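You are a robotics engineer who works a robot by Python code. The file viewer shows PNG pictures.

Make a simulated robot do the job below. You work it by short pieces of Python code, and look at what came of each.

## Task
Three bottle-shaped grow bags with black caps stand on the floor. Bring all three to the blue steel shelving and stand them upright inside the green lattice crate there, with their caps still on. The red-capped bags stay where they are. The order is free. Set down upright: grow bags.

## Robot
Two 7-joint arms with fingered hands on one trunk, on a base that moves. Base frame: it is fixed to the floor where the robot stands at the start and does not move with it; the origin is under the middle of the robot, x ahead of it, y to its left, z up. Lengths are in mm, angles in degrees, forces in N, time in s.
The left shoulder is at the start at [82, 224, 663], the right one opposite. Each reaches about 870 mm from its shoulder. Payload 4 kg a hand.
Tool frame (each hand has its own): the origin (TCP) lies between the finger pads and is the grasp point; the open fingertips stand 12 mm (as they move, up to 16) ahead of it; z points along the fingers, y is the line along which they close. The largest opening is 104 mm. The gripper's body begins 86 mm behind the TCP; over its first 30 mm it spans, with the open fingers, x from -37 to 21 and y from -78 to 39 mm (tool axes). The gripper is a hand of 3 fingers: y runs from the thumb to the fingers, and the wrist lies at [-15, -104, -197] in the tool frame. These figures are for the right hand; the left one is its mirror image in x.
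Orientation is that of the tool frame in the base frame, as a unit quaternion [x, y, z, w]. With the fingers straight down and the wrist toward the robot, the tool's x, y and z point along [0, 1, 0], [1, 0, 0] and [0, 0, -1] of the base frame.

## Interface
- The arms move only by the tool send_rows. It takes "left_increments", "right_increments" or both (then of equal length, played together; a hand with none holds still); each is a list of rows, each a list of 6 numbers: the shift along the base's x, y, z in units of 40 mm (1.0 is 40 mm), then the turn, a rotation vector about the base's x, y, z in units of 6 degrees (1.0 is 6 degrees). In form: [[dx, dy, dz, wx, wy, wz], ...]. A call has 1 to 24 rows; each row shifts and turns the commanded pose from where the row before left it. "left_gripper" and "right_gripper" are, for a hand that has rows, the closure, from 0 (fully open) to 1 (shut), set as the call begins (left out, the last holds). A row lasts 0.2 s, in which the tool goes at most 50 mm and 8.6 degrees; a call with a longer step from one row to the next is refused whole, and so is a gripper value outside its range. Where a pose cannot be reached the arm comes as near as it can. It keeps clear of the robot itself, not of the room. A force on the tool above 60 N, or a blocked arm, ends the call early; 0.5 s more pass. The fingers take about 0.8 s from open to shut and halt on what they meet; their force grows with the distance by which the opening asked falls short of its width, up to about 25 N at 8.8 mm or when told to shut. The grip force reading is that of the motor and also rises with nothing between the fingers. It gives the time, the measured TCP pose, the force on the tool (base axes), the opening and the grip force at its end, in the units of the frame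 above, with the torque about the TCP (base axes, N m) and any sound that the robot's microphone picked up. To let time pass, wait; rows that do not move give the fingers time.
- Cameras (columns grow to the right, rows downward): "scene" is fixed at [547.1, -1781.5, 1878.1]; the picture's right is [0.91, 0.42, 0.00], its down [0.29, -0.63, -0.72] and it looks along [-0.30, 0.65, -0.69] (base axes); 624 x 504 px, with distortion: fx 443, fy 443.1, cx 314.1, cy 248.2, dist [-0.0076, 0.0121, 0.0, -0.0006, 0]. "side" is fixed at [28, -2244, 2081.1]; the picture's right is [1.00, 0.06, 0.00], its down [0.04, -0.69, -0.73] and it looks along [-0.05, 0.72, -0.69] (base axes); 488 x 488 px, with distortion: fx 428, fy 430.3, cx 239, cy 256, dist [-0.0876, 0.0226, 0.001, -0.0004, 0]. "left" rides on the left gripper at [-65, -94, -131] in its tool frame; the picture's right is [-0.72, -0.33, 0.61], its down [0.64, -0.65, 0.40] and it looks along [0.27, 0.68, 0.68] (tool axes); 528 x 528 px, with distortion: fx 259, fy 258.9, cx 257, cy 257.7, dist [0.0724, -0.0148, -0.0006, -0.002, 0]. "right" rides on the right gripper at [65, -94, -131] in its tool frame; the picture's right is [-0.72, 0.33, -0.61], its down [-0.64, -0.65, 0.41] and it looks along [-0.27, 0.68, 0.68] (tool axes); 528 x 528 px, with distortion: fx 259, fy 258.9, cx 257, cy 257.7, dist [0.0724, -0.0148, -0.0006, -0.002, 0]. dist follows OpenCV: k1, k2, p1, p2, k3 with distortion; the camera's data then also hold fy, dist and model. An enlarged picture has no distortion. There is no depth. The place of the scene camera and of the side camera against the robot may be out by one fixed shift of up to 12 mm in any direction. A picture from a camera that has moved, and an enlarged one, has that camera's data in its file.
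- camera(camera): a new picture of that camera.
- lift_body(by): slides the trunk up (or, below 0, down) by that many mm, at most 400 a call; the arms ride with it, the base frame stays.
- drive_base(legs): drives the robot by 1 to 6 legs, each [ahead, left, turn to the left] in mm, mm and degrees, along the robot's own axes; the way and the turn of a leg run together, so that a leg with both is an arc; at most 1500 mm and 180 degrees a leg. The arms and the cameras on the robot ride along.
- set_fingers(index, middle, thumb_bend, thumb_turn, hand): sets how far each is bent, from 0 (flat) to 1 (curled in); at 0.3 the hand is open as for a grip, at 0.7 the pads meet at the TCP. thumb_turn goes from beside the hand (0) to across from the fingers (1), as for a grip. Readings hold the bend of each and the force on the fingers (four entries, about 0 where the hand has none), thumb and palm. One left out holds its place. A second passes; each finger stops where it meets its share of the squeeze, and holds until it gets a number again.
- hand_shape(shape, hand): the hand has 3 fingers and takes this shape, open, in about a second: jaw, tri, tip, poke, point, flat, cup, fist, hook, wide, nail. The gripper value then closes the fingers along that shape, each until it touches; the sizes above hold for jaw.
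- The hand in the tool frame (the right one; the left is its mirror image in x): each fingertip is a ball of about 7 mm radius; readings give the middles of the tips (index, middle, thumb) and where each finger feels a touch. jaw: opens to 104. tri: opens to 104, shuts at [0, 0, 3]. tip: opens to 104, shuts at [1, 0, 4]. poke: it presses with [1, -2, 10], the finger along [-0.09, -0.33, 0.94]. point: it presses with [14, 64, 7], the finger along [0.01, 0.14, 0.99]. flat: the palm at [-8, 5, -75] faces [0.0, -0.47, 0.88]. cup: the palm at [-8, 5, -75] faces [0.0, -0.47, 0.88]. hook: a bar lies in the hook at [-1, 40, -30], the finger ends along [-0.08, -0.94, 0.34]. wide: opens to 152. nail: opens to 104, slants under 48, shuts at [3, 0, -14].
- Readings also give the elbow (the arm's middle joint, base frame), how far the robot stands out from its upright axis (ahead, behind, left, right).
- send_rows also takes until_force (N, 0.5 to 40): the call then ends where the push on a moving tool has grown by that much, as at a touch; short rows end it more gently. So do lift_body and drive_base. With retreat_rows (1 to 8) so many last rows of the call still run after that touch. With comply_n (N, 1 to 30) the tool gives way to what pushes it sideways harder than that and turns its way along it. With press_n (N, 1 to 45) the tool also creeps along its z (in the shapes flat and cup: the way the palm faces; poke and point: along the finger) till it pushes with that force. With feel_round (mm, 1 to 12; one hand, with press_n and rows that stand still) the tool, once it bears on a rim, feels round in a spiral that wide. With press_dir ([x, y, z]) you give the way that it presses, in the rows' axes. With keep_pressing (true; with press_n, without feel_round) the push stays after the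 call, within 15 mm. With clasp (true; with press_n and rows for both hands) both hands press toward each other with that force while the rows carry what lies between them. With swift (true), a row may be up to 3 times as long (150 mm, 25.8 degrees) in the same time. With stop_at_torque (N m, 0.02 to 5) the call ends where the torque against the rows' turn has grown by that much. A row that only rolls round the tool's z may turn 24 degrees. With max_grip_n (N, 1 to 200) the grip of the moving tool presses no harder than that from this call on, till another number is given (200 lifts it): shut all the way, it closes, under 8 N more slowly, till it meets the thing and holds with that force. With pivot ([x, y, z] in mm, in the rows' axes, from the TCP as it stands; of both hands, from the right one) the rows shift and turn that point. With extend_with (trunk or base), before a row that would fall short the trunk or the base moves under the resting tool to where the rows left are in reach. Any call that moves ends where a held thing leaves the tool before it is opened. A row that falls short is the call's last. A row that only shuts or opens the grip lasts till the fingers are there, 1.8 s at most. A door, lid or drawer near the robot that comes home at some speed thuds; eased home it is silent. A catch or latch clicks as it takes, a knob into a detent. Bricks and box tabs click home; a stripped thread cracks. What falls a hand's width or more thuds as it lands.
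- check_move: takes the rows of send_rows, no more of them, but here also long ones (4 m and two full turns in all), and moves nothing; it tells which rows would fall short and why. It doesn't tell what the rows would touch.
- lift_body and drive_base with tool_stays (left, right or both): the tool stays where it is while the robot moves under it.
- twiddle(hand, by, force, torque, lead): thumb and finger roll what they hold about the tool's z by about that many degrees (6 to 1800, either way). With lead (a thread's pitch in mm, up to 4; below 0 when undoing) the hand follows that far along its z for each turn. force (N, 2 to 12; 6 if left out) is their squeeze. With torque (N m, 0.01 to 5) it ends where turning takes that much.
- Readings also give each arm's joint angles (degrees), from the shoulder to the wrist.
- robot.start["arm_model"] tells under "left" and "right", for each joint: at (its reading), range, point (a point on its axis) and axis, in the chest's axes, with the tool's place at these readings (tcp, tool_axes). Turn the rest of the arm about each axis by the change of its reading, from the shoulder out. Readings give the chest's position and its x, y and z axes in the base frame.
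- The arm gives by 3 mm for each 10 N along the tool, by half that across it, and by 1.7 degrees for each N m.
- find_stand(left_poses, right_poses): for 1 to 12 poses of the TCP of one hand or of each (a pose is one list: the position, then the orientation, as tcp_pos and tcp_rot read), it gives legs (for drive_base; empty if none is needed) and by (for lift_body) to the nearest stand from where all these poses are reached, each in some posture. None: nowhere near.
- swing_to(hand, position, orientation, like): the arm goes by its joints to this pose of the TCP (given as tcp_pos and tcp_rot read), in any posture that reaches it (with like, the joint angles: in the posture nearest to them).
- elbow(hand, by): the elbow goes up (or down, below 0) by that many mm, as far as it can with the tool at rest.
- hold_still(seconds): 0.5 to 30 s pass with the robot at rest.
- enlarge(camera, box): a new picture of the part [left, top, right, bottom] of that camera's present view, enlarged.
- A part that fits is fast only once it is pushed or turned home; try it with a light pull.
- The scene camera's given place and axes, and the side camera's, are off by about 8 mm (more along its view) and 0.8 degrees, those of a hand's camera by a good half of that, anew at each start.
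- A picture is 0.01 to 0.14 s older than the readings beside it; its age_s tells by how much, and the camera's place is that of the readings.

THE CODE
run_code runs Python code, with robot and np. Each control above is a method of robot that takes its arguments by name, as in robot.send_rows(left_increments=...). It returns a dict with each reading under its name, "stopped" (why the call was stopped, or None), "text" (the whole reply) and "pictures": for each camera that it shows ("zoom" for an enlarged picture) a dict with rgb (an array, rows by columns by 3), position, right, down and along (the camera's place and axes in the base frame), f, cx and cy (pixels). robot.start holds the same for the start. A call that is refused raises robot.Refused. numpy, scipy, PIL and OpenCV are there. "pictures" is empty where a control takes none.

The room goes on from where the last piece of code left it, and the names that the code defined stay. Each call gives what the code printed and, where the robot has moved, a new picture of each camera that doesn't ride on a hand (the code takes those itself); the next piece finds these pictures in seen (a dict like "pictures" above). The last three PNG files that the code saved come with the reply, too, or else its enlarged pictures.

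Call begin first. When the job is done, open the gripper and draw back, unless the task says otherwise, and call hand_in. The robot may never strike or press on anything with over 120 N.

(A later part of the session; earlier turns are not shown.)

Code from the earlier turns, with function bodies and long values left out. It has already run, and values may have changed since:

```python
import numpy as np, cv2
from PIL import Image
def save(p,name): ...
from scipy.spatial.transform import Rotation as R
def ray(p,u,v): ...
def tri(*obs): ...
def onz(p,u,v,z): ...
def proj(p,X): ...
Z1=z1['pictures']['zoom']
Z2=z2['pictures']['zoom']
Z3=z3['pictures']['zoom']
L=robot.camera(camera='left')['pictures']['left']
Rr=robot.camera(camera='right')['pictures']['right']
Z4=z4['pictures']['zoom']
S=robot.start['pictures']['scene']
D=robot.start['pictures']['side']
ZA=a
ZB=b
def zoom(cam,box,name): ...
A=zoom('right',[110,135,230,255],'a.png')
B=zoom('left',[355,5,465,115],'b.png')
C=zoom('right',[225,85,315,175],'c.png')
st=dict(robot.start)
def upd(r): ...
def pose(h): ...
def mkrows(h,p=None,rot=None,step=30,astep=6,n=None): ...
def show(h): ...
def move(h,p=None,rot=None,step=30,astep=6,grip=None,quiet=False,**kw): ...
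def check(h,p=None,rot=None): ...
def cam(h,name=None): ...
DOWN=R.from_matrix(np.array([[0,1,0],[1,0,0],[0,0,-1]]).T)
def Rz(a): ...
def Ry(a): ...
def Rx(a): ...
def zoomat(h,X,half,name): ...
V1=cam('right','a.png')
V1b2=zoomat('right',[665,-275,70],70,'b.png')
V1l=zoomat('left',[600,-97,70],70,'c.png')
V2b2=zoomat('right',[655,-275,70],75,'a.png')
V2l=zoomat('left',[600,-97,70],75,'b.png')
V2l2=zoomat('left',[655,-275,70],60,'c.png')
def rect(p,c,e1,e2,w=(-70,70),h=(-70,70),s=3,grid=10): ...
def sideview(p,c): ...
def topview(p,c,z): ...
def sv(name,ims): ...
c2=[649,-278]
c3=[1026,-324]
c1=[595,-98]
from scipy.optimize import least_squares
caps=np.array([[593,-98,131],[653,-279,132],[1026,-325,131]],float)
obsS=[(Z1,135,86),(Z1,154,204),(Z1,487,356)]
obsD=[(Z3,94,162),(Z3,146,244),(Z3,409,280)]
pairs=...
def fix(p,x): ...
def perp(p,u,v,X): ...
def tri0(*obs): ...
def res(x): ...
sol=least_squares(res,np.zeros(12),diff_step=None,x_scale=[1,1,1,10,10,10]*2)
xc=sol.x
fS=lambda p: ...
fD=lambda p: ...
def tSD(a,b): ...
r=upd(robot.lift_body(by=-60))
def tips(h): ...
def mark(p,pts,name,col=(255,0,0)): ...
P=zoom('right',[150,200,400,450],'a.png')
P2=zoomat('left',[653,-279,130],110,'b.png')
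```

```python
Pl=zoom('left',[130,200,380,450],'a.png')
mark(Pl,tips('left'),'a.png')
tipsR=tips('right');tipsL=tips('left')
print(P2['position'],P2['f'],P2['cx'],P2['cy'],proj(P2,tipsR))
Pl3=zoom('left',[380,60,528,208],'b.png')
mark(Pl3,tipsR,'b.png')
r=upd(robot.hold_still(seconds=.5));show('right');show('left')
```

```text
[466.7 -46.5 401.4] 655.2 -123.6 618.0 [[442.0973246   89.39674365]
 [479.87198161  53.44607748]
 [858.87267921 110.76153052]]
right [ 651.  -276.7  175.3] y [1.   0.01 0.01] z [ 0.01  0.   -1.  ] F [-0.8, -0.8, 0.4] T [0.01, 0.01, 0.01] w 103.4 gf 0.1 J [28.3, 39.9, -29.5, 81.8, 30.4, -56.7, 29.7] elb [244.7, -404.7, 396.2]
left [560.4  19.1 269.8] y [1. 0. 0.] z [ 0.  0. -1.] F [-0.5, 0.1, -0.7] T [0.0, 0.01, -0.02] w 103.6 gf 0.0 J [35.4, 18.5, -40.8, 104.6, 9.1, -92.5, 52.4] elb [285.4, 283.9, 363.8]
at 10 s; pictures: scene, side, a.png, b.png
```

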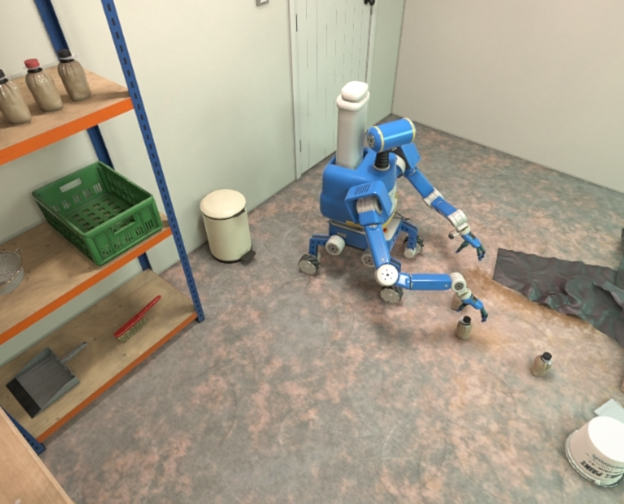

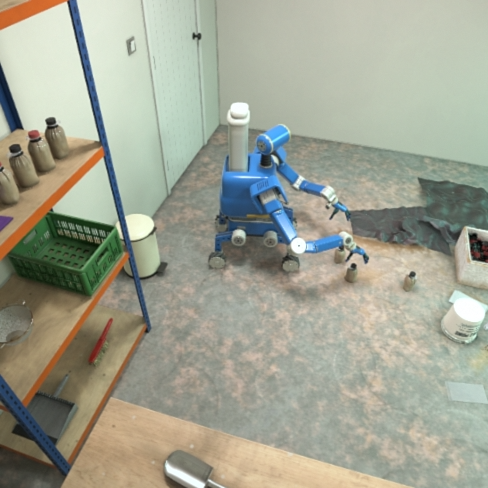

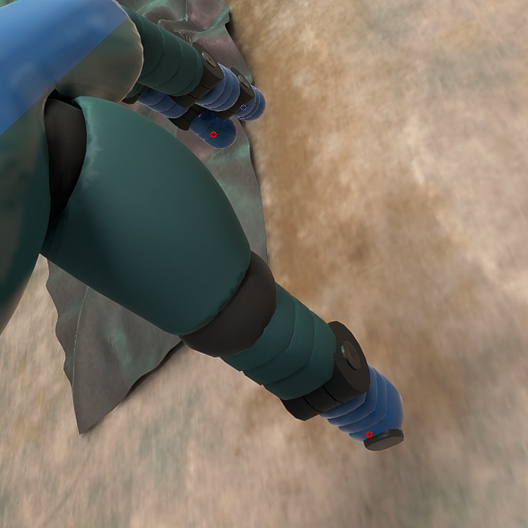

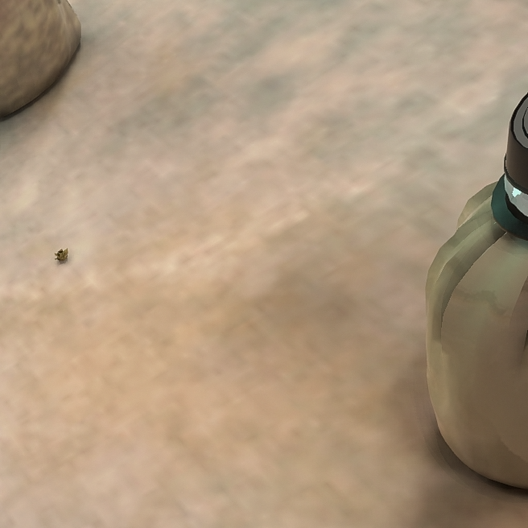

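```python
def fixh(p,x):
    q=dict(p);M=np.array([p['right'],p['down'],p['along']]).T
    M2=M@R.from_rotvec(np.radians(x[:3])).as_matrix()
    q['right'],q['down'],q['along']=M2.T;q['position']=p['position']+M@x[3:6];return q
feats={'c1':[('l',V1l,451,215),('l',V2l,235,214)],
'c2':[('r',A,352,131),('r',V1b2,327,222),('r',V2b2,222,266),('l',V2l2,319,116),('r',P,147,271)],
'c3':[('l',B,196,117),('r',C,394,151),('l',P2,128,42)],
'sp':[('r',A,422,72),('r',V1b2,400,33),('r',P,156,48),('l',P2,213,313),('r',C,8,178)]}
known=[('r',P,254,103,tipsR[0]),('r',P,286,131,tipsR[1]),('r',P,134,425,tipsR[2]),('l',P2,411,111,tipsR[0]),('l',P2,458,79,tipsR[1]),('l',Pl,251,103,tipsL[0]),('l',Pl,219,132,tipsL[1]),('l',Pl,383,425,tipsL[2])]
def res2(x,ret=False):
    o=[];g=lambda h,p:fixh(p,x[:6] if h=='r' else x[6:]);out={}
    for k,ob in feats.items():
        ob=[(g(h,p),u,v) for h,p,u,v in ob];X=tri0(*ob);out[k]=(X.round(1),[round(np.linalg.norm(perp(*a,X)),1) for a in ob])
        for a in ob:o+=list(perp(*a,X)/1.)
        if k=='sp':o.append((X[2]-2)/1)
    for h,p,u,v,X in known:
        e=perp(g(h,p),u,v,X);o+=list(e/2);out[(h,u)]=e.round(1)
    o+=list(x[:3]/.5)+list(x[3:6]/4)+list(x[6:9]/.5)+list(x[9:]/4)
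    return out if ret else np.array(o)
sol=least_squares(res2,np.zeros(12));xh=sol.x;print(xh.round(2),sol.cost)
for k,v in res2(xh,True).items():print(k,v)
def H(h,p): return fixh(p,xh[:6] if h[0]=='r' else xh[6:])
```

```text
[ -2.38  -1.49  -2.42  -3.59   3.41  37.15  -2.54   4.23   0.91 -13.43
 -10.67   5.35] 2015.759975225363
c1 (array([ 580. , -101.8,  136.5]), [np.float64(0.9), np.float64(0.9)])
c2 (array([ 660.1, -293.1,   95.9]), [np.float64(5.4), np.float64(1.2), np.float64(2.9), np.float64(3.0), np.float64(5.9)])
c3 (array([1016.9, -336.6,   87.6]), [np.float64(6.6), np.float64(11.2), np.float64(4.6)])
sp (array([ 832.4, -258.4,   12.7]), [np.float64(27.4), np.float64(14.2), np.float64(3.5), np.float64(19.2), np.float64(43.0)])
('r', 254) [ 8.7 -0.5  9.4]
('r', 286) [ 7.8 -2.7  9.8]
('r', 134) [-11.9  -2.8  -1.3]
('l', 411) [ 3.3 -4.6  7.2]
('l', 458) [ 6.7 -3.   8.9]
('l', 251) [-0.2  5.6  1.8]
('l', 219) [0.  4.9 2.3]
('l', 383) [-5.3  1.7 -0.2]
at 10 s; pictures: none, as the robot has not moved
```

```python
for k,ob in feats.items():
    for h,p,u,v in ob: print(k,h,p['position'],onz(p,u,v,2 if k=='sp' else 132))
print(onz(Pl3,61,255,2), onz(L,430,146,2),onz(Rr,207,151,2),onz(V1,203,199,2))
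```

```text
c1 l [515.6 -18.  441.1] [591.3 -97.  132. ]
c1 l [446.1 -93.5 401.4] [591.6 -98.9 132. ]
c2 r [ 392.2 -321.1  350.3] [ 654.9 -276.9  132. ]
c2 r [ 464.5 -265.9  392.8] [ 653.8 -279.8  132. ]
c2 r [ 627.3 -264.9  401.3] [ 652.5 -279.3  132. ]
c2 l [446.1 -93.5 401.4] [ 650.2 -270.   132. ]
c2 r [ 557.  -210.6  305.6] [ 651.3 -277.3  132. ]
c3 l [515.3 -18.3 441. ] [1016.  -316.6  132. ]
c3 r [ 392.2 -321.1  350.3] [1032.7 -325.8  132. ]
c3 l [466.7 -46.5 401.4] [1012.1 -318.3  132. ]
sp r [ 392.2 -321.1  350.3] [ 878.6 -250.     2. ]
sp r [ 464.5 -265.9  392.8] [ 878.6 -252.3    2. ]
sp r [ 557.  -210.6  305.6] [ 878.7 -249.4    2. ]
sp l [466.7 -46.5 401.4] [ 873.7 -241.1    2. ]
sp r [ 392.2 -321.1  350.3] [1043.1 -215.4    2. ]
[ 873.6 -241.1    2. ] [ 874.8 -240.9    2. ] [ 881.2 -249.8    2. ] [ 880.7 -251.7    2. ]
at 10 s; pictures: none, as the robot has not moved
```

```python
feats['sp']=feats['sp'][:4]+[('l',L,430,146)]
sol=least_squares(res2,np.zeros(12));xh=sol.x;print(xh.round(2),sol.cost)
for k,v in res2(xh,True).items():print(k,v)
```

```text
[-0.11 -0.59  0.4   0.51  1.86 -1.43  0.1   0.71 -0.03 -4.2   0.62 -7.14] 14.68036461894624
c1 (array([ 586. , -100.1,  136.8]), [np.float64(0.8), np.float64(0.8)])
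c2 (array([ 648.6, -277.2,  132.7]), [np.float64(1.1), np.float64(1.3), np.float64(0.5), np.float64(0.5), np.float64(1.4)])
c3 (array([1014.8, -326. ,  133.7]), [np.float64(1.2), np.float64(0.3), np.float64(1.4)])
sp (array([ 872.6, -248.9,    1.8]), [np.float64(0.3), np.float64(1.2), np.float64(1.3), np.float64(0.0), np.float64(0.3)])
('r', 254) [-0.1 -0.5  0.1]
('r', 286) [ 0.1 -0.1  0.1]
('r', 134) [-0.5 -0.1 -0.1]
('l', 411) [-3.  -2.3 -1. ]
('l', 458) [ 0.3 -0.6  0.9]
('l', 251) [-0.6  2.1  0.2]
('l', 219) [-0.2  0.5  0. ]
('l', 383) [2.5 1.  1.1]
at 10 s; pictures: none, as the robot has not moved
```

```python
move('right',[649,-275.5,150],DOWN,step=15)
move('right',[649,-275.5,74],DOWN,step=8,until_force=4)
print(st['right_finger forces'])
P=cam('right','a.png')
zoom('scene',[425,270,505,350],'b.png');zoom('side',[320,230,390,300],'c.png')
```

```text
right [ 650.3 -275.8  149.8] y [1.   0.01 0.01] z [ 0.01  0.   -1.  ] F [0.1, -0.4, 0.1] T [0.0, 0.01, 0.0] w 103.4 gf 0.0 J [27.6, 38.1, -30.4, 78.4, 29.0, -53.3, 29.3] elb [244.0, -395.7, 386.0]
right [ 650.4 -275.4   74.5] y [ 1.   -0.01 -0.  ] z [-0. -0. -1.] F [-1.5, 0.0, 0.0] T [0.03, 0.01, -0.04] w 104.0 gf 0.0 J [27.6, 32.0, -32.5, 64.7, 25.9, -42.9, 27.6] elb [248.3, -368.7, 366.9]
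[0.1, 0.1, 0.0, 0.1, 0.7, 0.0]
at 14 s; pictures: scene, side, a.png, b.png, c.png
```

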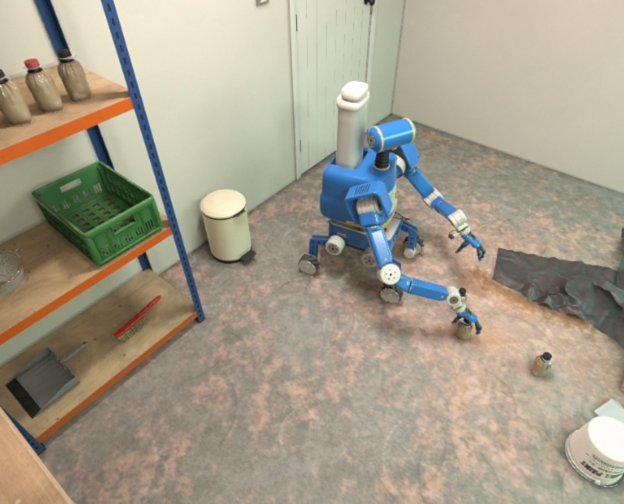

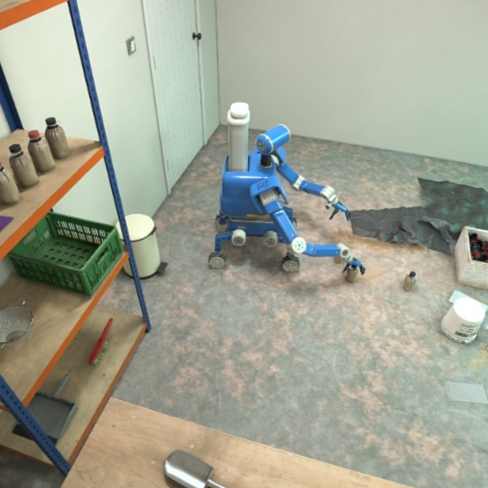

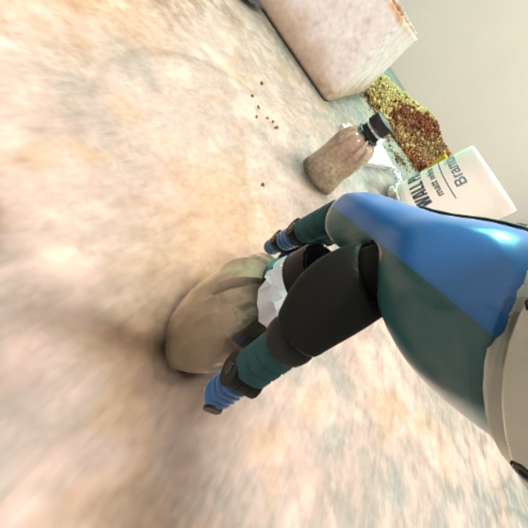

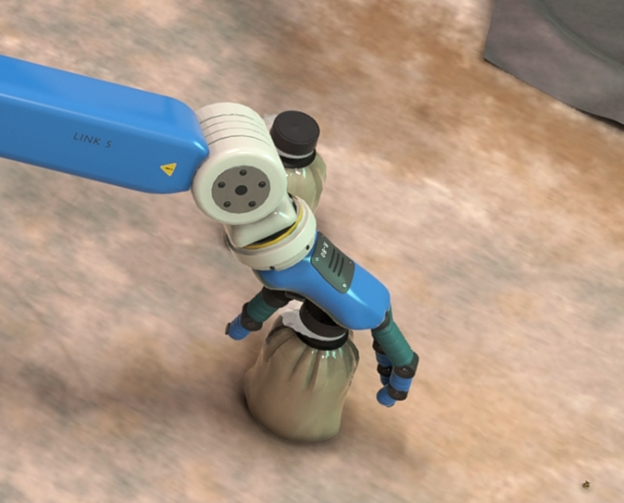

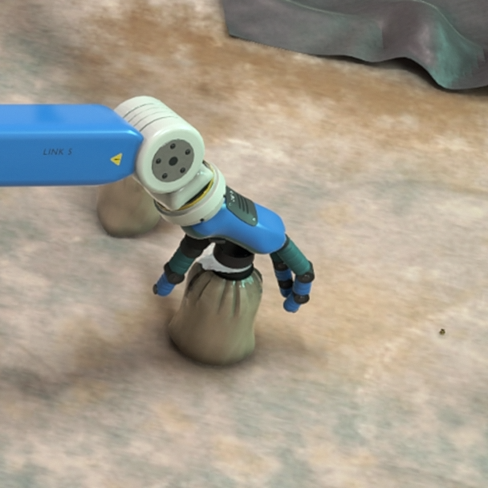

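```python
r=upd(robot.hold_still(seconds=.5));print(r['text'])
Q=zoom('right',[190,200,370,380],'a.png')
mark(H('r',Q),[[648.6,-277.2,132.7],[648.6,-277.2,115],[648.6,-277.2,100]],'a.png')
move('right',[649,-275.5,95],DOWN,step=6)
print(st['right_finger forces'])
Q2=zoom('right',[170,200,350,380],'b.png')
mark(H('r',Q2),[[648.6,-277.2,132.7],[648.6,-277.2,115],[648.6,-277.2,100]],'b.png')
zoom('side',[320,230,390,300],'c.png')
```

```text
t: 14.9
left_tcp_pos: [560.4, 19.2, 269.8]
left_tcp_rot: [0.706, 0.708, 0.002, -0.001]
left_wrist_force: [0.5, -0.2, -0.5]
left_mean force: [-0.18, -0.1, 0.31]
left_ft_torque: [0.0, 0.02, 0.01]
left_grip_width: 103.6
left_grip_force: 0.1
left_shape: jaw
left_bend: [0.3, 0.3, 0.3, 0.97]
left_finger forces: [0.0, 0.1, 0.0, 0.1, 0.0, 0.0]
left_fingertips: [[-6.0, 57.5, 2.4], [11.1, 59.9, 4.3], [0.6, -58.9, 2.5]]
left_joint angles: [35.4, 18.5, -40.8, 104.6, 9.1, -92.5, 52.4]
left_elbow: [285.4, 283.9, 363.8]
right_tcp_pos: [649.8, -274.9, 73.1]
right_tcp_rot: [0.71, 0.705, -0.003, 0.0]
right_wrist_force: [0.8, -0.2, 0.9]
right_mean force: [-0.73, 0.28, 0.07]
right_ft_torque: [-0.03, 0.02, 0.02]
right_grip_width: 104.0
right_grip_force: 0.1
right_shape: jaw
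right_bend: [0.3, 0.3, 0.3, 0.97]
right_finger forces: [0.0, 0.0, 0.0, 0.0, 0.5, 0.0]
right_fingertips: [[6.5, 57.5, 3.2], [-11.0, 59.6, 4.5], [0.3, -59.8, 2.2]]
right_touch: [-, -, [2.1, -36.2, -41.9]]
right_joint angles: [27.6, 31.9, -32.5, 64.6, 25.9, -42.8, 27.6]
right_elbow: [248.3, -368.7, 366.9]
trunk travel left (down, up): [-15.0, 925.0]
robot x, y, heading: [0.4, -1.4, 0.0]
stands out: [726.0, 347.0, 355.0, 444.0]
chest position: [0.8, 0.1, 599.1]
chest axes: [[1.0, 0.0, -0.0025], [0.0, 1.0, 0.0008], [0.0025, -0.0008, 1.0]]
right [ 648.9 -275.7   95.3] y [ 1. -0. -0.] z [-0. -0. -1.] F [0.1, -0.8, -0.2] T [-0.01, -0.02, 0.02] w 104.0 gf 0.1 J [27.1, 34.1, -31.8, 69.6, 26.9, -46.2, 27.7] elb [244.7, -375.4, 375.9]
[0.0, 0.0, 0.1, 0.0, 0.0, 0.1]
at 16 s; pictures: scene, side, a.png, b.png, c.png
```

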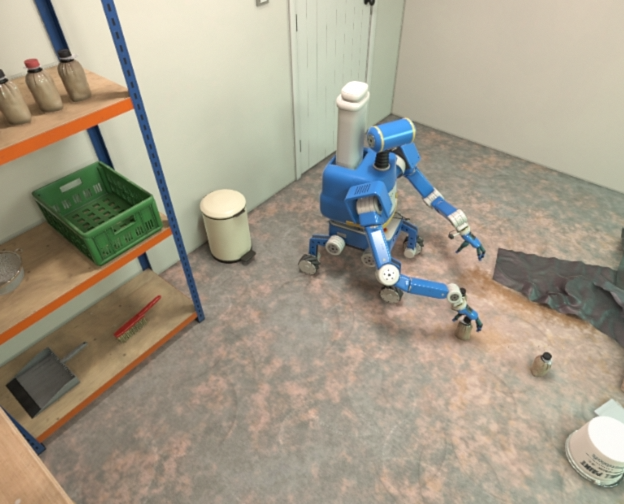

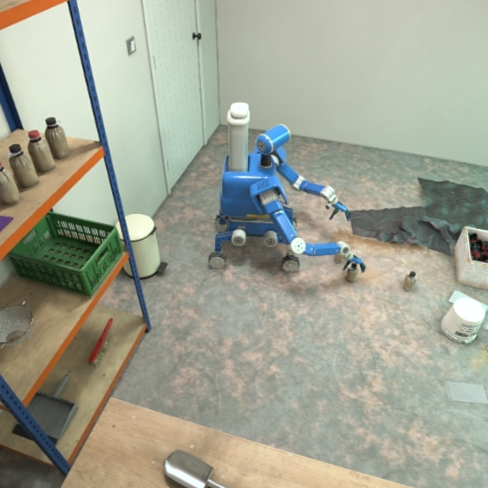

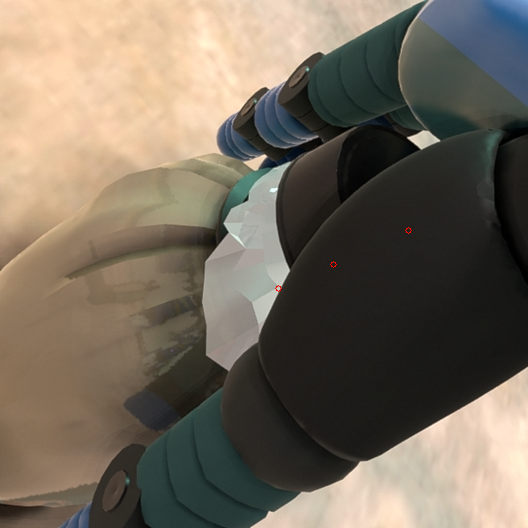

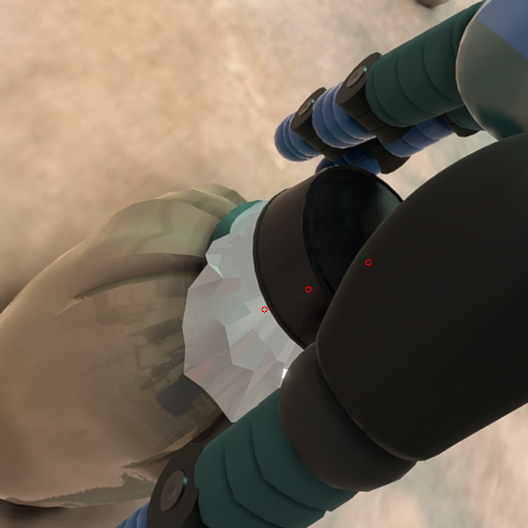

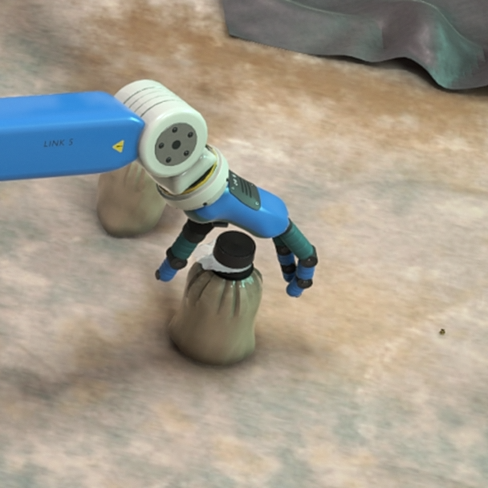

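```python
def G(h,phi,th):
    f,t=np.radians(phi),np.radians(th)
    z=np.array([np.sin(t)*np.cos(f),np.sin(t)*np.sin(f),-np.cos(t)])
    y=np.array([np.sin(f),-np.cos(f),0])*(1 if h=='right' else -1)
    return R.from_matrix(np.array([np.cross(y,z),y,z]).T)
move('right',[651,-276,185],DOWN,step=12)
Q1=H('r',zoomat('right',[652,-277,100],60,'a.png'))
check('right',[640,-277,190],G('right',40,35))
move('right',[640,-277,190],G('right',40,35),astep=4)
Q2=H('r',zoomat('right',[652,-277,100],70,'b.png'))
```

```text
right [ 651.3 -275.8  184.8] y [1.   0.   0.01] z [ 0.01  0.   -1.  ] F [0.9, -0.7, -0.1] T [-0.04, 0.0, -0.01] w 104.0 gf 0.0 J [28.4, 40.4, -29.1, 83.3, 30.8, -58.0, 29.9] elb [245.1, -406.6, 396.4]
every row is in reach
right fingertips at the last pose, as now bent (base frame): [[683.0, -317.0, 191.0], [673.0, -327.0, 180.0], [603.0, -230.0, 188.0]]
right [ 639.8 -277.6  189.1] y [ 0.64 -0.77 -0.  ] z [ 0.44  0.37 -0.82] F [0.8, -0.3, -0.1] T [0.0, -0.01, 0.0] w 104.0 gf 0.0 J [10.5, 22.1, -8.8, 94.4, 0.6, -56.7, 80.3] elb [160.9, -338.7, 311.6]
at 22 s; pictures: scene, side, a.png, b.png
```

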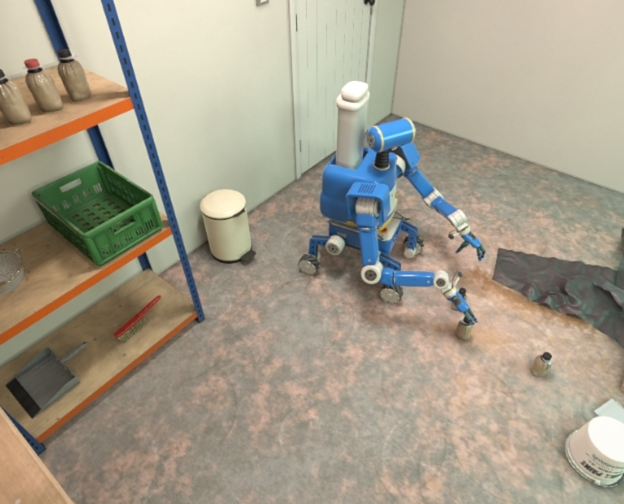

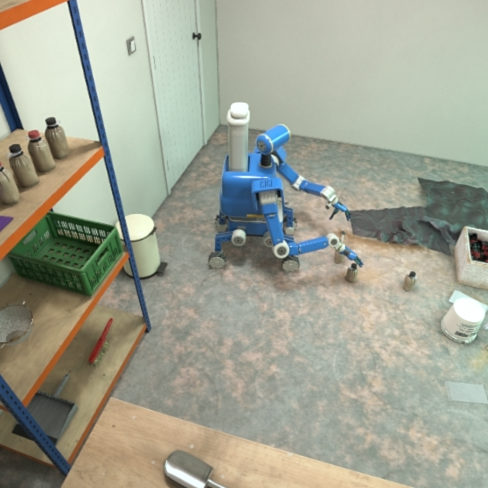

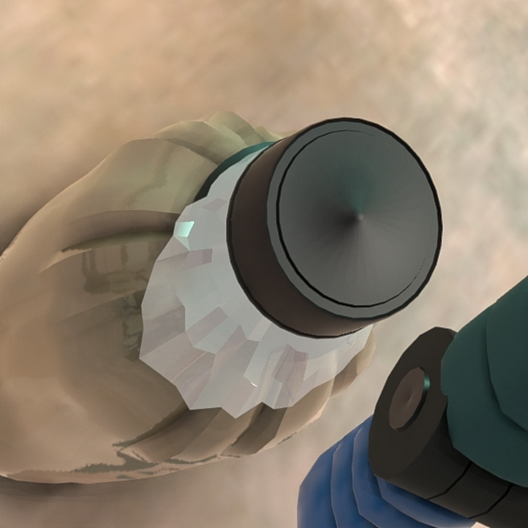

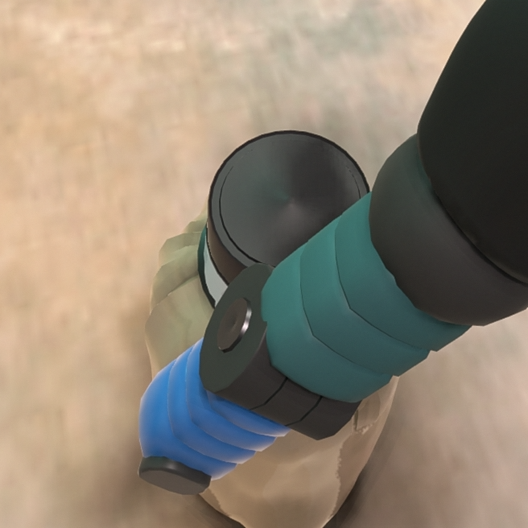

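```python
print(tri((Q1,358,216),(Q2,292,203)),onz(Q1,358,216,132.7),onz(Q2,292,203,132.7))
c=(onz(Q1,358,216,132.7)+onz(Q2,292,203,132.7))/2
GR=G('right',40,35)
move('right',[c[0],c[1],160],GR,step=10)
move('right',[c[0],c[1],100],GR,step=6,until_force=3);print(st['right_finger forces'])
move('right',[c[0],c[1],74],GR,step=4,until_force=3);print(st['right_finger forces'])
Q=H('r',zoom('right',[170,190,400,420],'a.png'))
mark(Q,[[c[0],c[1],132.7],[c[0],c[1],115],[c[0],c[1],100]],'a.png')
zoom('scene',[425,270,505,350],'b.png');zoom('side',[320,230,390,300],'c.png')
```

```text
(array([ 644.6, -273.4,  144.8]), [1.6, 1.6]) [ 652.  -276.5  132.7] [ 649.  -278.2  132.7]
right [ 651.4 -275.5  160.9] y [ 0.64 -0.77 -0.  ] z [ 0.44  0.37 -0.82] F [0.4, -0.9, 0.9] T [0.01, -0.01, -0.04] w 104.0 gf 0.2 J [12.0, 20.5, -9.3, 87.3, -1.1, -51.4, 80.7] elb [168.5, -330.4, 312.4]
right [ 648.6 -278.5  100.4] y [ 0.64 -0.77 -0.  ] z [ 0.44  0.37 -0.82] F [-0.4, 0.1, 0.0] T [-0.02, -0.02, -0.04] w 104.0 gf 0.1 J [12.2, 18.4, -10.2, 76.6, -4.6, -41.3, 83.0] elb [170.7, -318.1, 306.8]
[0.0, 0.1, 0.0, 0.0, 0.0, 0.0]
right [ 651.1 -277.1   74.3] y [ 0.64 -0.77  0.01] z [ 0.44  0.36 -0.82] F [-1.3, 0.8, 0.3] T [0.03, 0.01, 0.01] w 104.0 gf 0.0 J [13.2, 16.5, -9.8, 70.3, -7.6, -36.3, 84.2] elb [177.6, -306.0, 304.9]
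[0.0, 0.0, 0.0, 0.0, 0.8, 0.0]
at 28 s; pictures: scene, side, a.png, b.png, c.png
```

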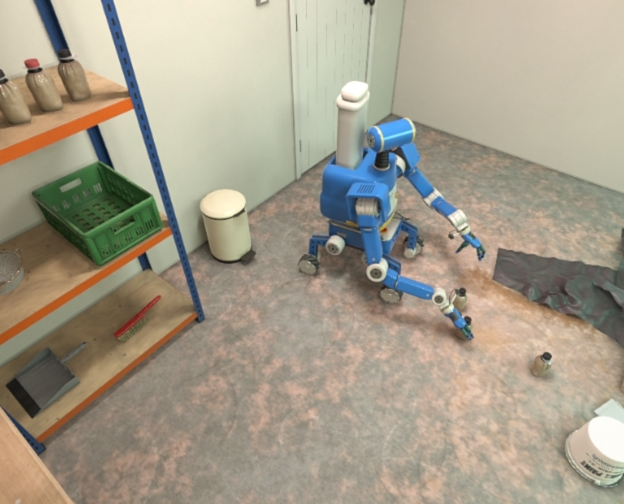

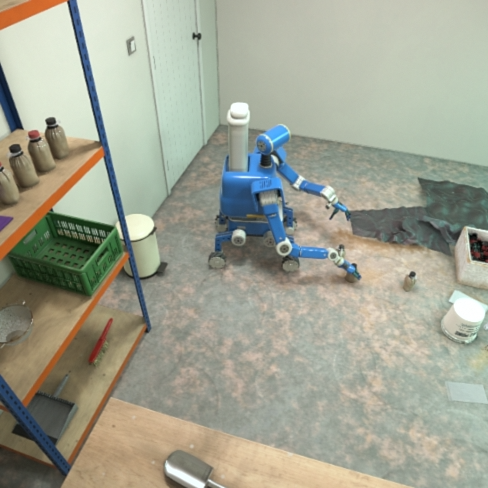

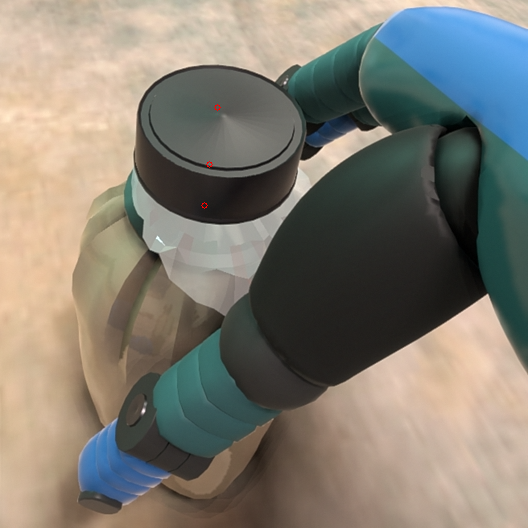

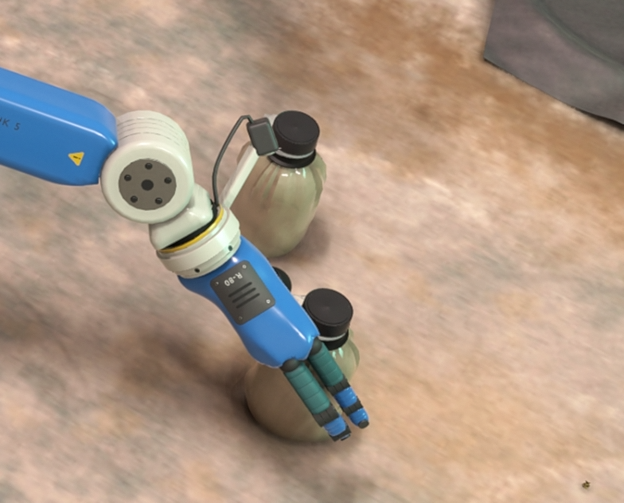

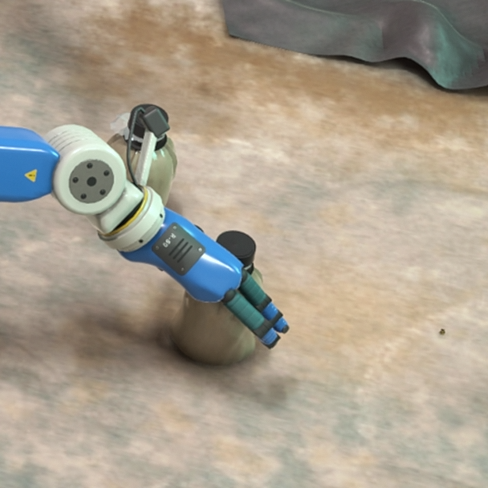

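```python
r=upd(robot.hold_still(seconds=.5));print(r.get('right_touch'),st['right_finger forces'],r['right_mean force'],st['right_fingertips'])
p,ro=pose('right');print(p,c)
t=r.get('right_touch')
if t is not None:
    for q in t:
        try: print(p+ro.apply(np.array(q,float))-[c[0],c[1],0])
        except Exception as e: print(q)
```

```text
[None, None, [8.2, -33.4, -45.1]] [0.1, 0.0, 0.1, 0.0, 0.3, 0.0] [-0.5, 0.24, 0.05] [[6.5, 57.5, 3.2], [-11.0, 59.6, 4.5], [0.3, -59.8, 2.2]]
[ 651.1 -277.    74.1] [ 650.5  -277.35  132.7 ]
None
None
[-35.46367743  13.82459019 115.74920875]
at 28 s; pictures: scene, side
```

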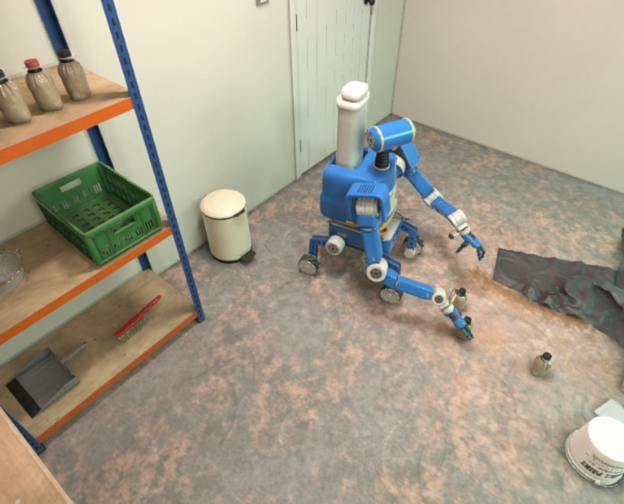

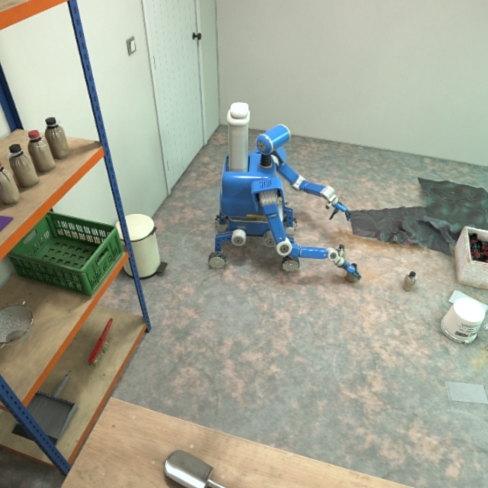

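```python
move('right',[c[0],c[1],125],GR,step=8)
move('left',[540,90,330],DOWN)
GR=G('right',0,38)
check('right',[c[0],c[1],125],GR)
check('right',[c[0],c[1],74],GR)
```

```text
right [ 649.  -278.8  125. ] y [ 0.64 -0.77  0.01] z [ 0.45  0.36 -0.82] F [-0.4, -0.3, -0.2] T [0.01, 0.0, -0.01] w 104.0 gf 0.0 J [11.8, 19.6, -10.1, 81.1, -3.5, -44.7, 82.6] elb [167.0, -324.1, 312.1]
left [537.4  89.4 330.5] y [ 1. -0. -0.] z [-0. -0. -1.] F [-0.3, 0.7, 0.1] T [-0.02, -0.02, 0.02] w 103.6 gf 0.1 J [32.7, 27.0, -31.5, 118.5, 17.2, -100.5, 47.8] elb [275.9, 335.3, 371.0]
every row is in reach
right fingertips at the last pose, as now bent (base frame): [[659.0, -335.0, 126.0], [646.0, -336.0, 114.0], [654.0, -217.0, 123.0]]
every row is in reach
right fingertips at the last pose, as now bent (base frame): [[659.0, -335.0, 74.0], [646.0, -336.0, 63.0], [654.0, -217.0, 71.0]]
at 31 s; pictures: scene, side
```

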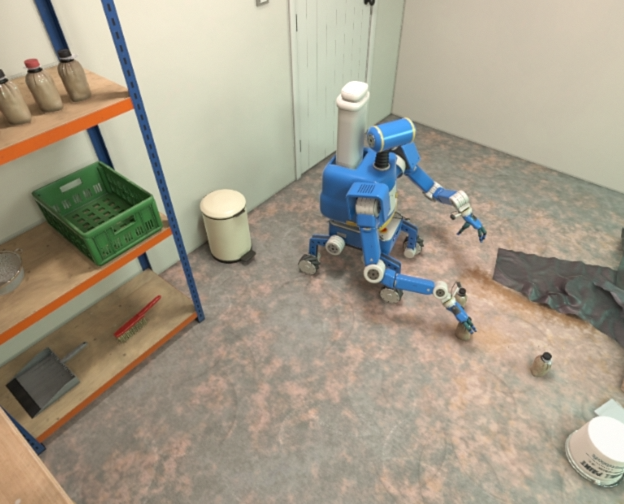

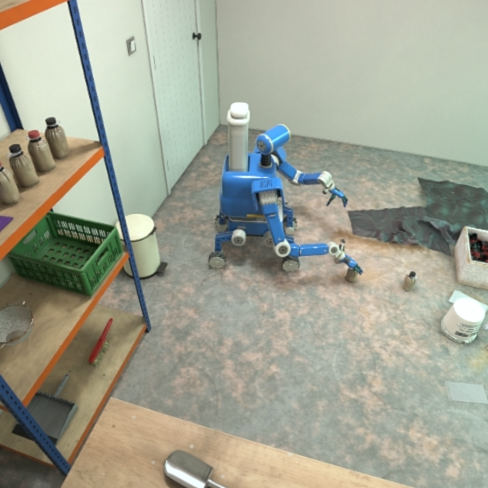

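```python
def touches(h,r,c):
    p,ro=pose(h);t=r.get(h+'_touch')
    print('ff',st[h+'_finger forces'],'mean',r.get(h+'_mean force'))
    if t is not None:
        for q in t:
            if q is not None:
                w=p+ro.apply(np.array(q,float))-[c[0],c[1],0];print('  touch',q,'r %.0f az %.0f z %.0f'%(np.hypot(*w[:2]),np.degrees(np.arctan2(w[1],w[0])),w[2]))
move('right',[c[0],c[1],135],GR,astep=4)
r=move('right',[c[0],c[1],90],GR,step=5,until_force=3);touches('right',r,c)
r=move('right',[c[0],c[1],74],GR,step=4,until_force=3);touches('right',r,c)
Q=H('r',zoom('right',[170,190,400,420],'a.png'))
mark(Q,[[c[0],c[1],132.7],[c[0],c[1],115],[c[0],c[1],100]],'a.png')
zoom('scene',[425,270,505,350],'b.png');zoom('side',[320,230,390,300],'c.png')
```

```text
right [ 652.6 -278.2  134.8] y [-0. -1.  0.] z [ 0.62 -0.   -0.79] F [0.4, 0.8, 0.4] T [0.01, -0.01, 0.0] w 104.0 gf 0.0 J [19.7, 9.1, -14.6, 73.9, -34.9, -72.9, 128.2] elb [210.4, -258.6, 310.8]
right [ 649.6 -275.9   88. ] y [-0. -1.  0.] z [ 0.62 -0.   -0.79] F [0.2, 0.5, -0.5] T [0.01, 0.02, 0.03] w 104.0 gf 0.1 J [22.0, 12.7, -23.1, 64.8, -31.3, -69.8, 138.7] elb [221.2, -274.3, 319.2]
ff [0.0, 0.1, 0.0, 0.1, 0.1, 0.1] mean None
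right [ 650.1 -278.1   75.9] y [ 0.   -1.   -0.01] z [ 0.61  0.01 -0.79] F [0.4, -0.1, -0.1] T [-0.03, 0.01, 0.0] w 104.0 gf 0.1 J [22.7, 12.2, -23.2, 61.3, -31.7, -67.4, 140.1] elb [226.1, -271.6, 319.9]
ff [0.1, 0.1, 0.0, 0.0, 0.0, 0.1] mean None
at 38 s; pictures: scene, side, a.png, b.png, c.png
```

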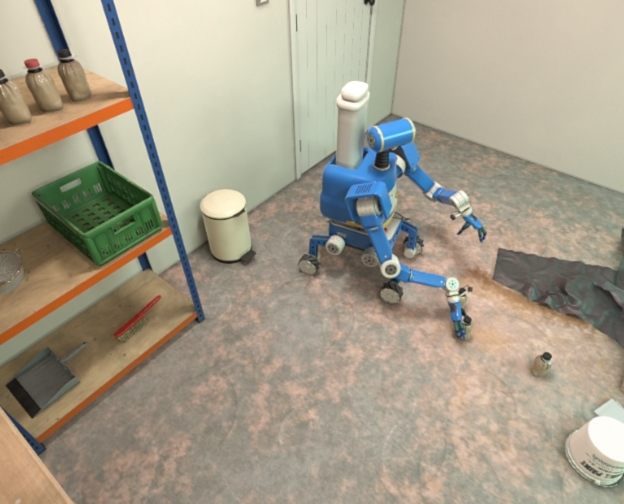

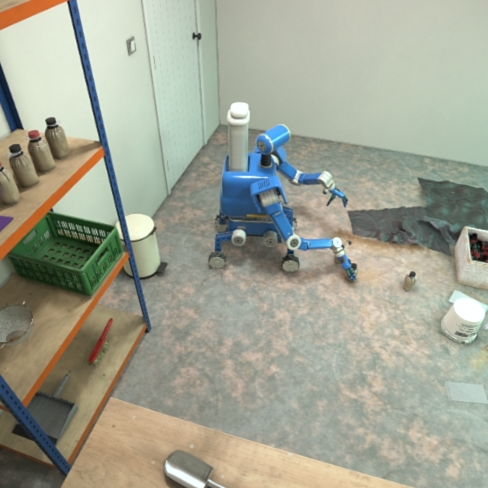

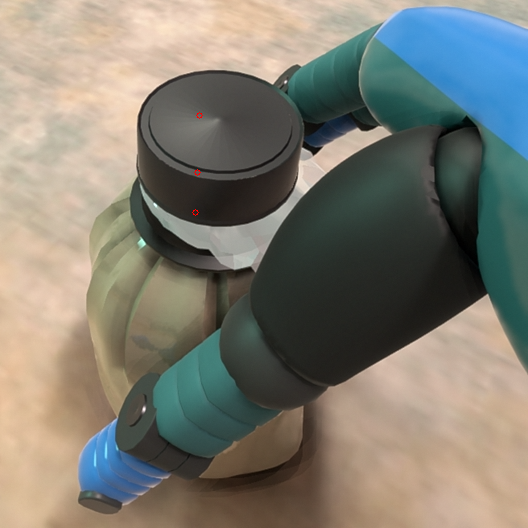

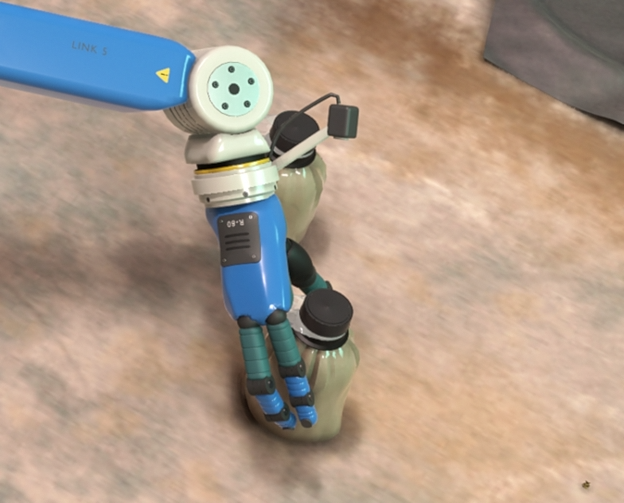

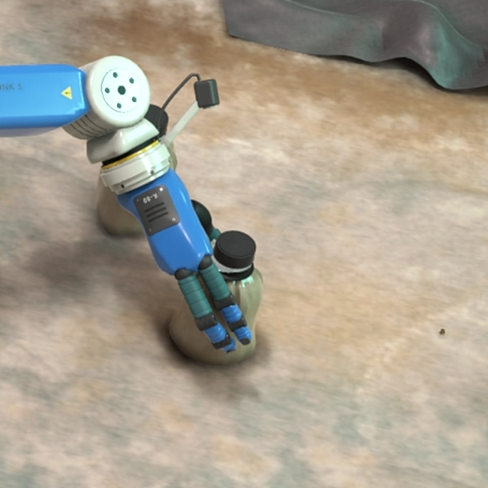

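```python
def grip(h,g,n=3,**kw):
    r=upd(robot.send_rows(**{h+'_increments':[[0]*6]*n,h+'_gripper':g},**kw))
    if r['stopped']:print('STOP',r['stopped'])
    show(h);return r
print(onz(Q,219,120,132.7))
move('right',[648.5,-277.5,73],GR,step=4)
r=grip('right',0.22,n=4,max_grip_n=5);touches('right',r,c)
r=grip('right',1,n=5,max_grip_n=5);touches('right',r,c);print(st['right_fingertips'],st['right_bend'])
Q=H('r',zoom('right',[170,190,400,420],'a.png'))
zoom('scene',[425,270,505,350],'b.png');zoom('side',[320,230,390,300],'c.png')
```

```text
[ 646.  -277.4  132.7]
right [ 648.9 -277.9   74.4] y [ 0. -1. -0.] z [ 0.61  0.   -0.79] F [0.0, -1.0, -0.3] T [-0.01, 0.02, 0.0] w 104.0 gf 0.1 J [22.5, 12.1, -23.3, 61.0, -32.0, -67.1, 140.5] elb [227.1, -271.7, 318.1]
right [ 649.1 -277.9   74.6] y [ 0. -1. -0.] z [ 0.61  0.   -0.79] F [0.6, 0.7, 0.3] T [0.0, 0.0, 0.0] w 83.1 gf 0.0 J [22.5, 12.1, -23.3, 61.0, -31.9, -67.1, 140.5] elb [227.1, -271.7, 318.1]
ff [0.1, 0.1, 0.0, 0.0, 0.0, 0.0] mean [-0.02, 0.0, 0.16]
right [ 649.1 -278.    74.3] y [ 0. -1. -0.] z [ 0.61  0.   -0.79] F [0.7, 0.5, -0.2] T [-0.05, 0.01, -0.01] w 64.3 gf 4.6 J [22.6, 12.1, -23.3, 60.9, -32.0, -67.1, 140.5] elb [227.1, -271.7, 318.1]
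ff [2.3, 1.6, 0.1, 0.0, 3.8, 0.0] mean [0.1, -0.25, 0.18]
  touch [6.3, 31.2, 4.4] r 32 az -79 z 75
  touch [-11.0, 31.7, 4.2] r 33 az -103 z 64
  touch [-0.2, -36.7, 0.8] r 36 az 92 z 74
[[5.7, 36.0, 3.6], [-10.6, 38.7, 4.3], [-0.8, -43.6, 2.6]] [0.48, 0.46, 0.43, 0.99]
at 42 s; pictures: scene, side, a.png, b.png, c.png
```

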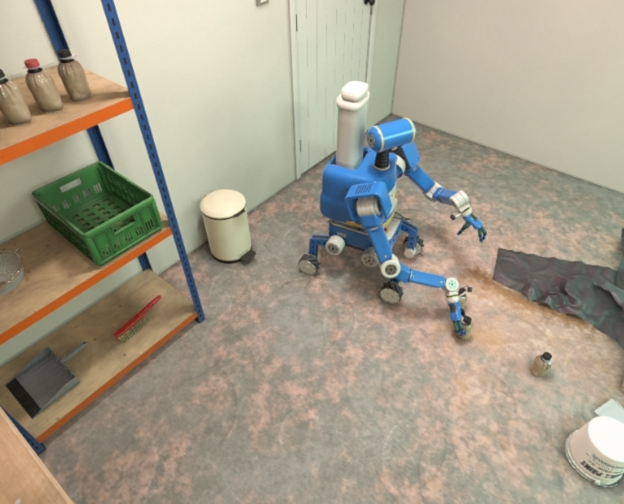

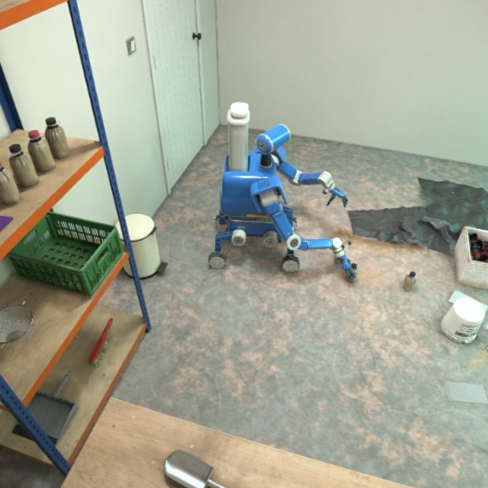

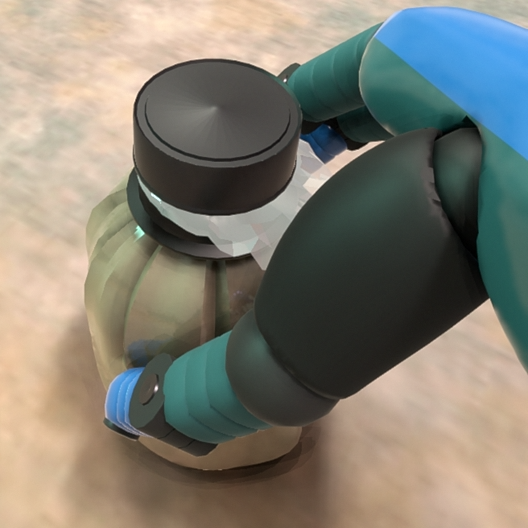

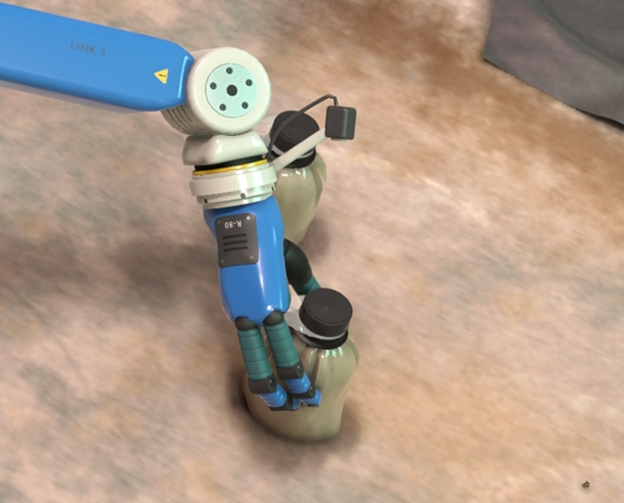

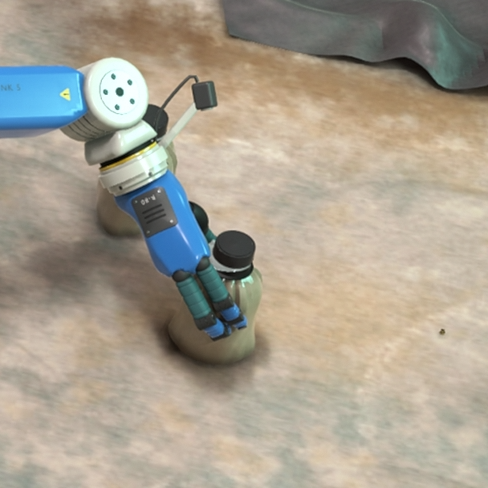

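```python
r=grip('right',1,n=4,max_grip_n=14);touches('right',r,c);print(st['right_fingertips'])
Qa=H('r',zoom('right',[170,190,400,420],'a.png'))
zR0=pose('right')[0][2];rotR0=pose('right')[1]
move('right',[649,-278,100],GR,step=5)
r=upd(robot.hold_still(seconds=1.5));touches('right',r,c);show('right')
Qb=H('r',zoom('right',[170,190,400,420],'b.png'))
zoom('side',[320,230,390,300],'c.png')
```

```text
right [ 649.2 -277.9   74.3] y [ 0. -1. -0.] z [ 0.61  0.   -0.79] F [0.9, -0.2, 1.0] T [-0.03, -0.02, 0.02] w 57.2 gf 14.0 J [22.6, 12.1, -23.3, 60.9, -32.0, -67.1, 140.5] elb [227.1, -271.7, 318.1]
ff [6.9, 3.4, 0.1, 0.0, 10.5, 0.0] mean [0.13, -0.03, 0.03]
  touch [4.8, 27.9, 3.4] r 29 az -81 z 74
  touch [-10.6, 28.9, 4.2] r 30 az -103 z 64
  touch [-0.2, -32.7, 3.3] r 32 az 89 z 72
[[5.8, 31.4, 3.2], [-10.4, 34.0, 4.0], [1.0, -39.2, 3.7]]
right [ 648.6 -277.3   96.9] y [-0.01 -1.    0.  ] z [ 0.61 -0.01 -0.79] F [-0.3, 0.7, -3.1] T [0.0, -0.01, 0.03] w 52.7 gf 14.3 J [21.4, 12.7, -22.4, 67.1, -31.4, -71.2, 137.2] elb [220.5, -275.8, 318.5]
ff [8.2, 4.9, 0.0, 0.1, 13.1, 0.2] mean [-0.03, 0.22, -2.78]
  touch [5.6, 24.7, 2.3] r 25 az -81 z 99
  touch [-10.5, 26.8, 4.1] r 28 az -106 z 88
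  touch [0.2, -31.7, 1.8] r 32 az 90 z 96
right [ 648.9 -277.5   97.2] y [-0.01 -1.    0.  ] z [ 0.61 -0.01 -0.79] F [-0.5, 0.1, -3.2] T [-0.02, -0.02, 0.0] w 51.0 gf 13.7 J [21.4, 12.8, -22.4, 67.1, -31.4, -71.2, 137.1] elb [221.4, -275.1, 314.6]
at 46 s; pictures: scene, side, a.png, b.png, c.png
```

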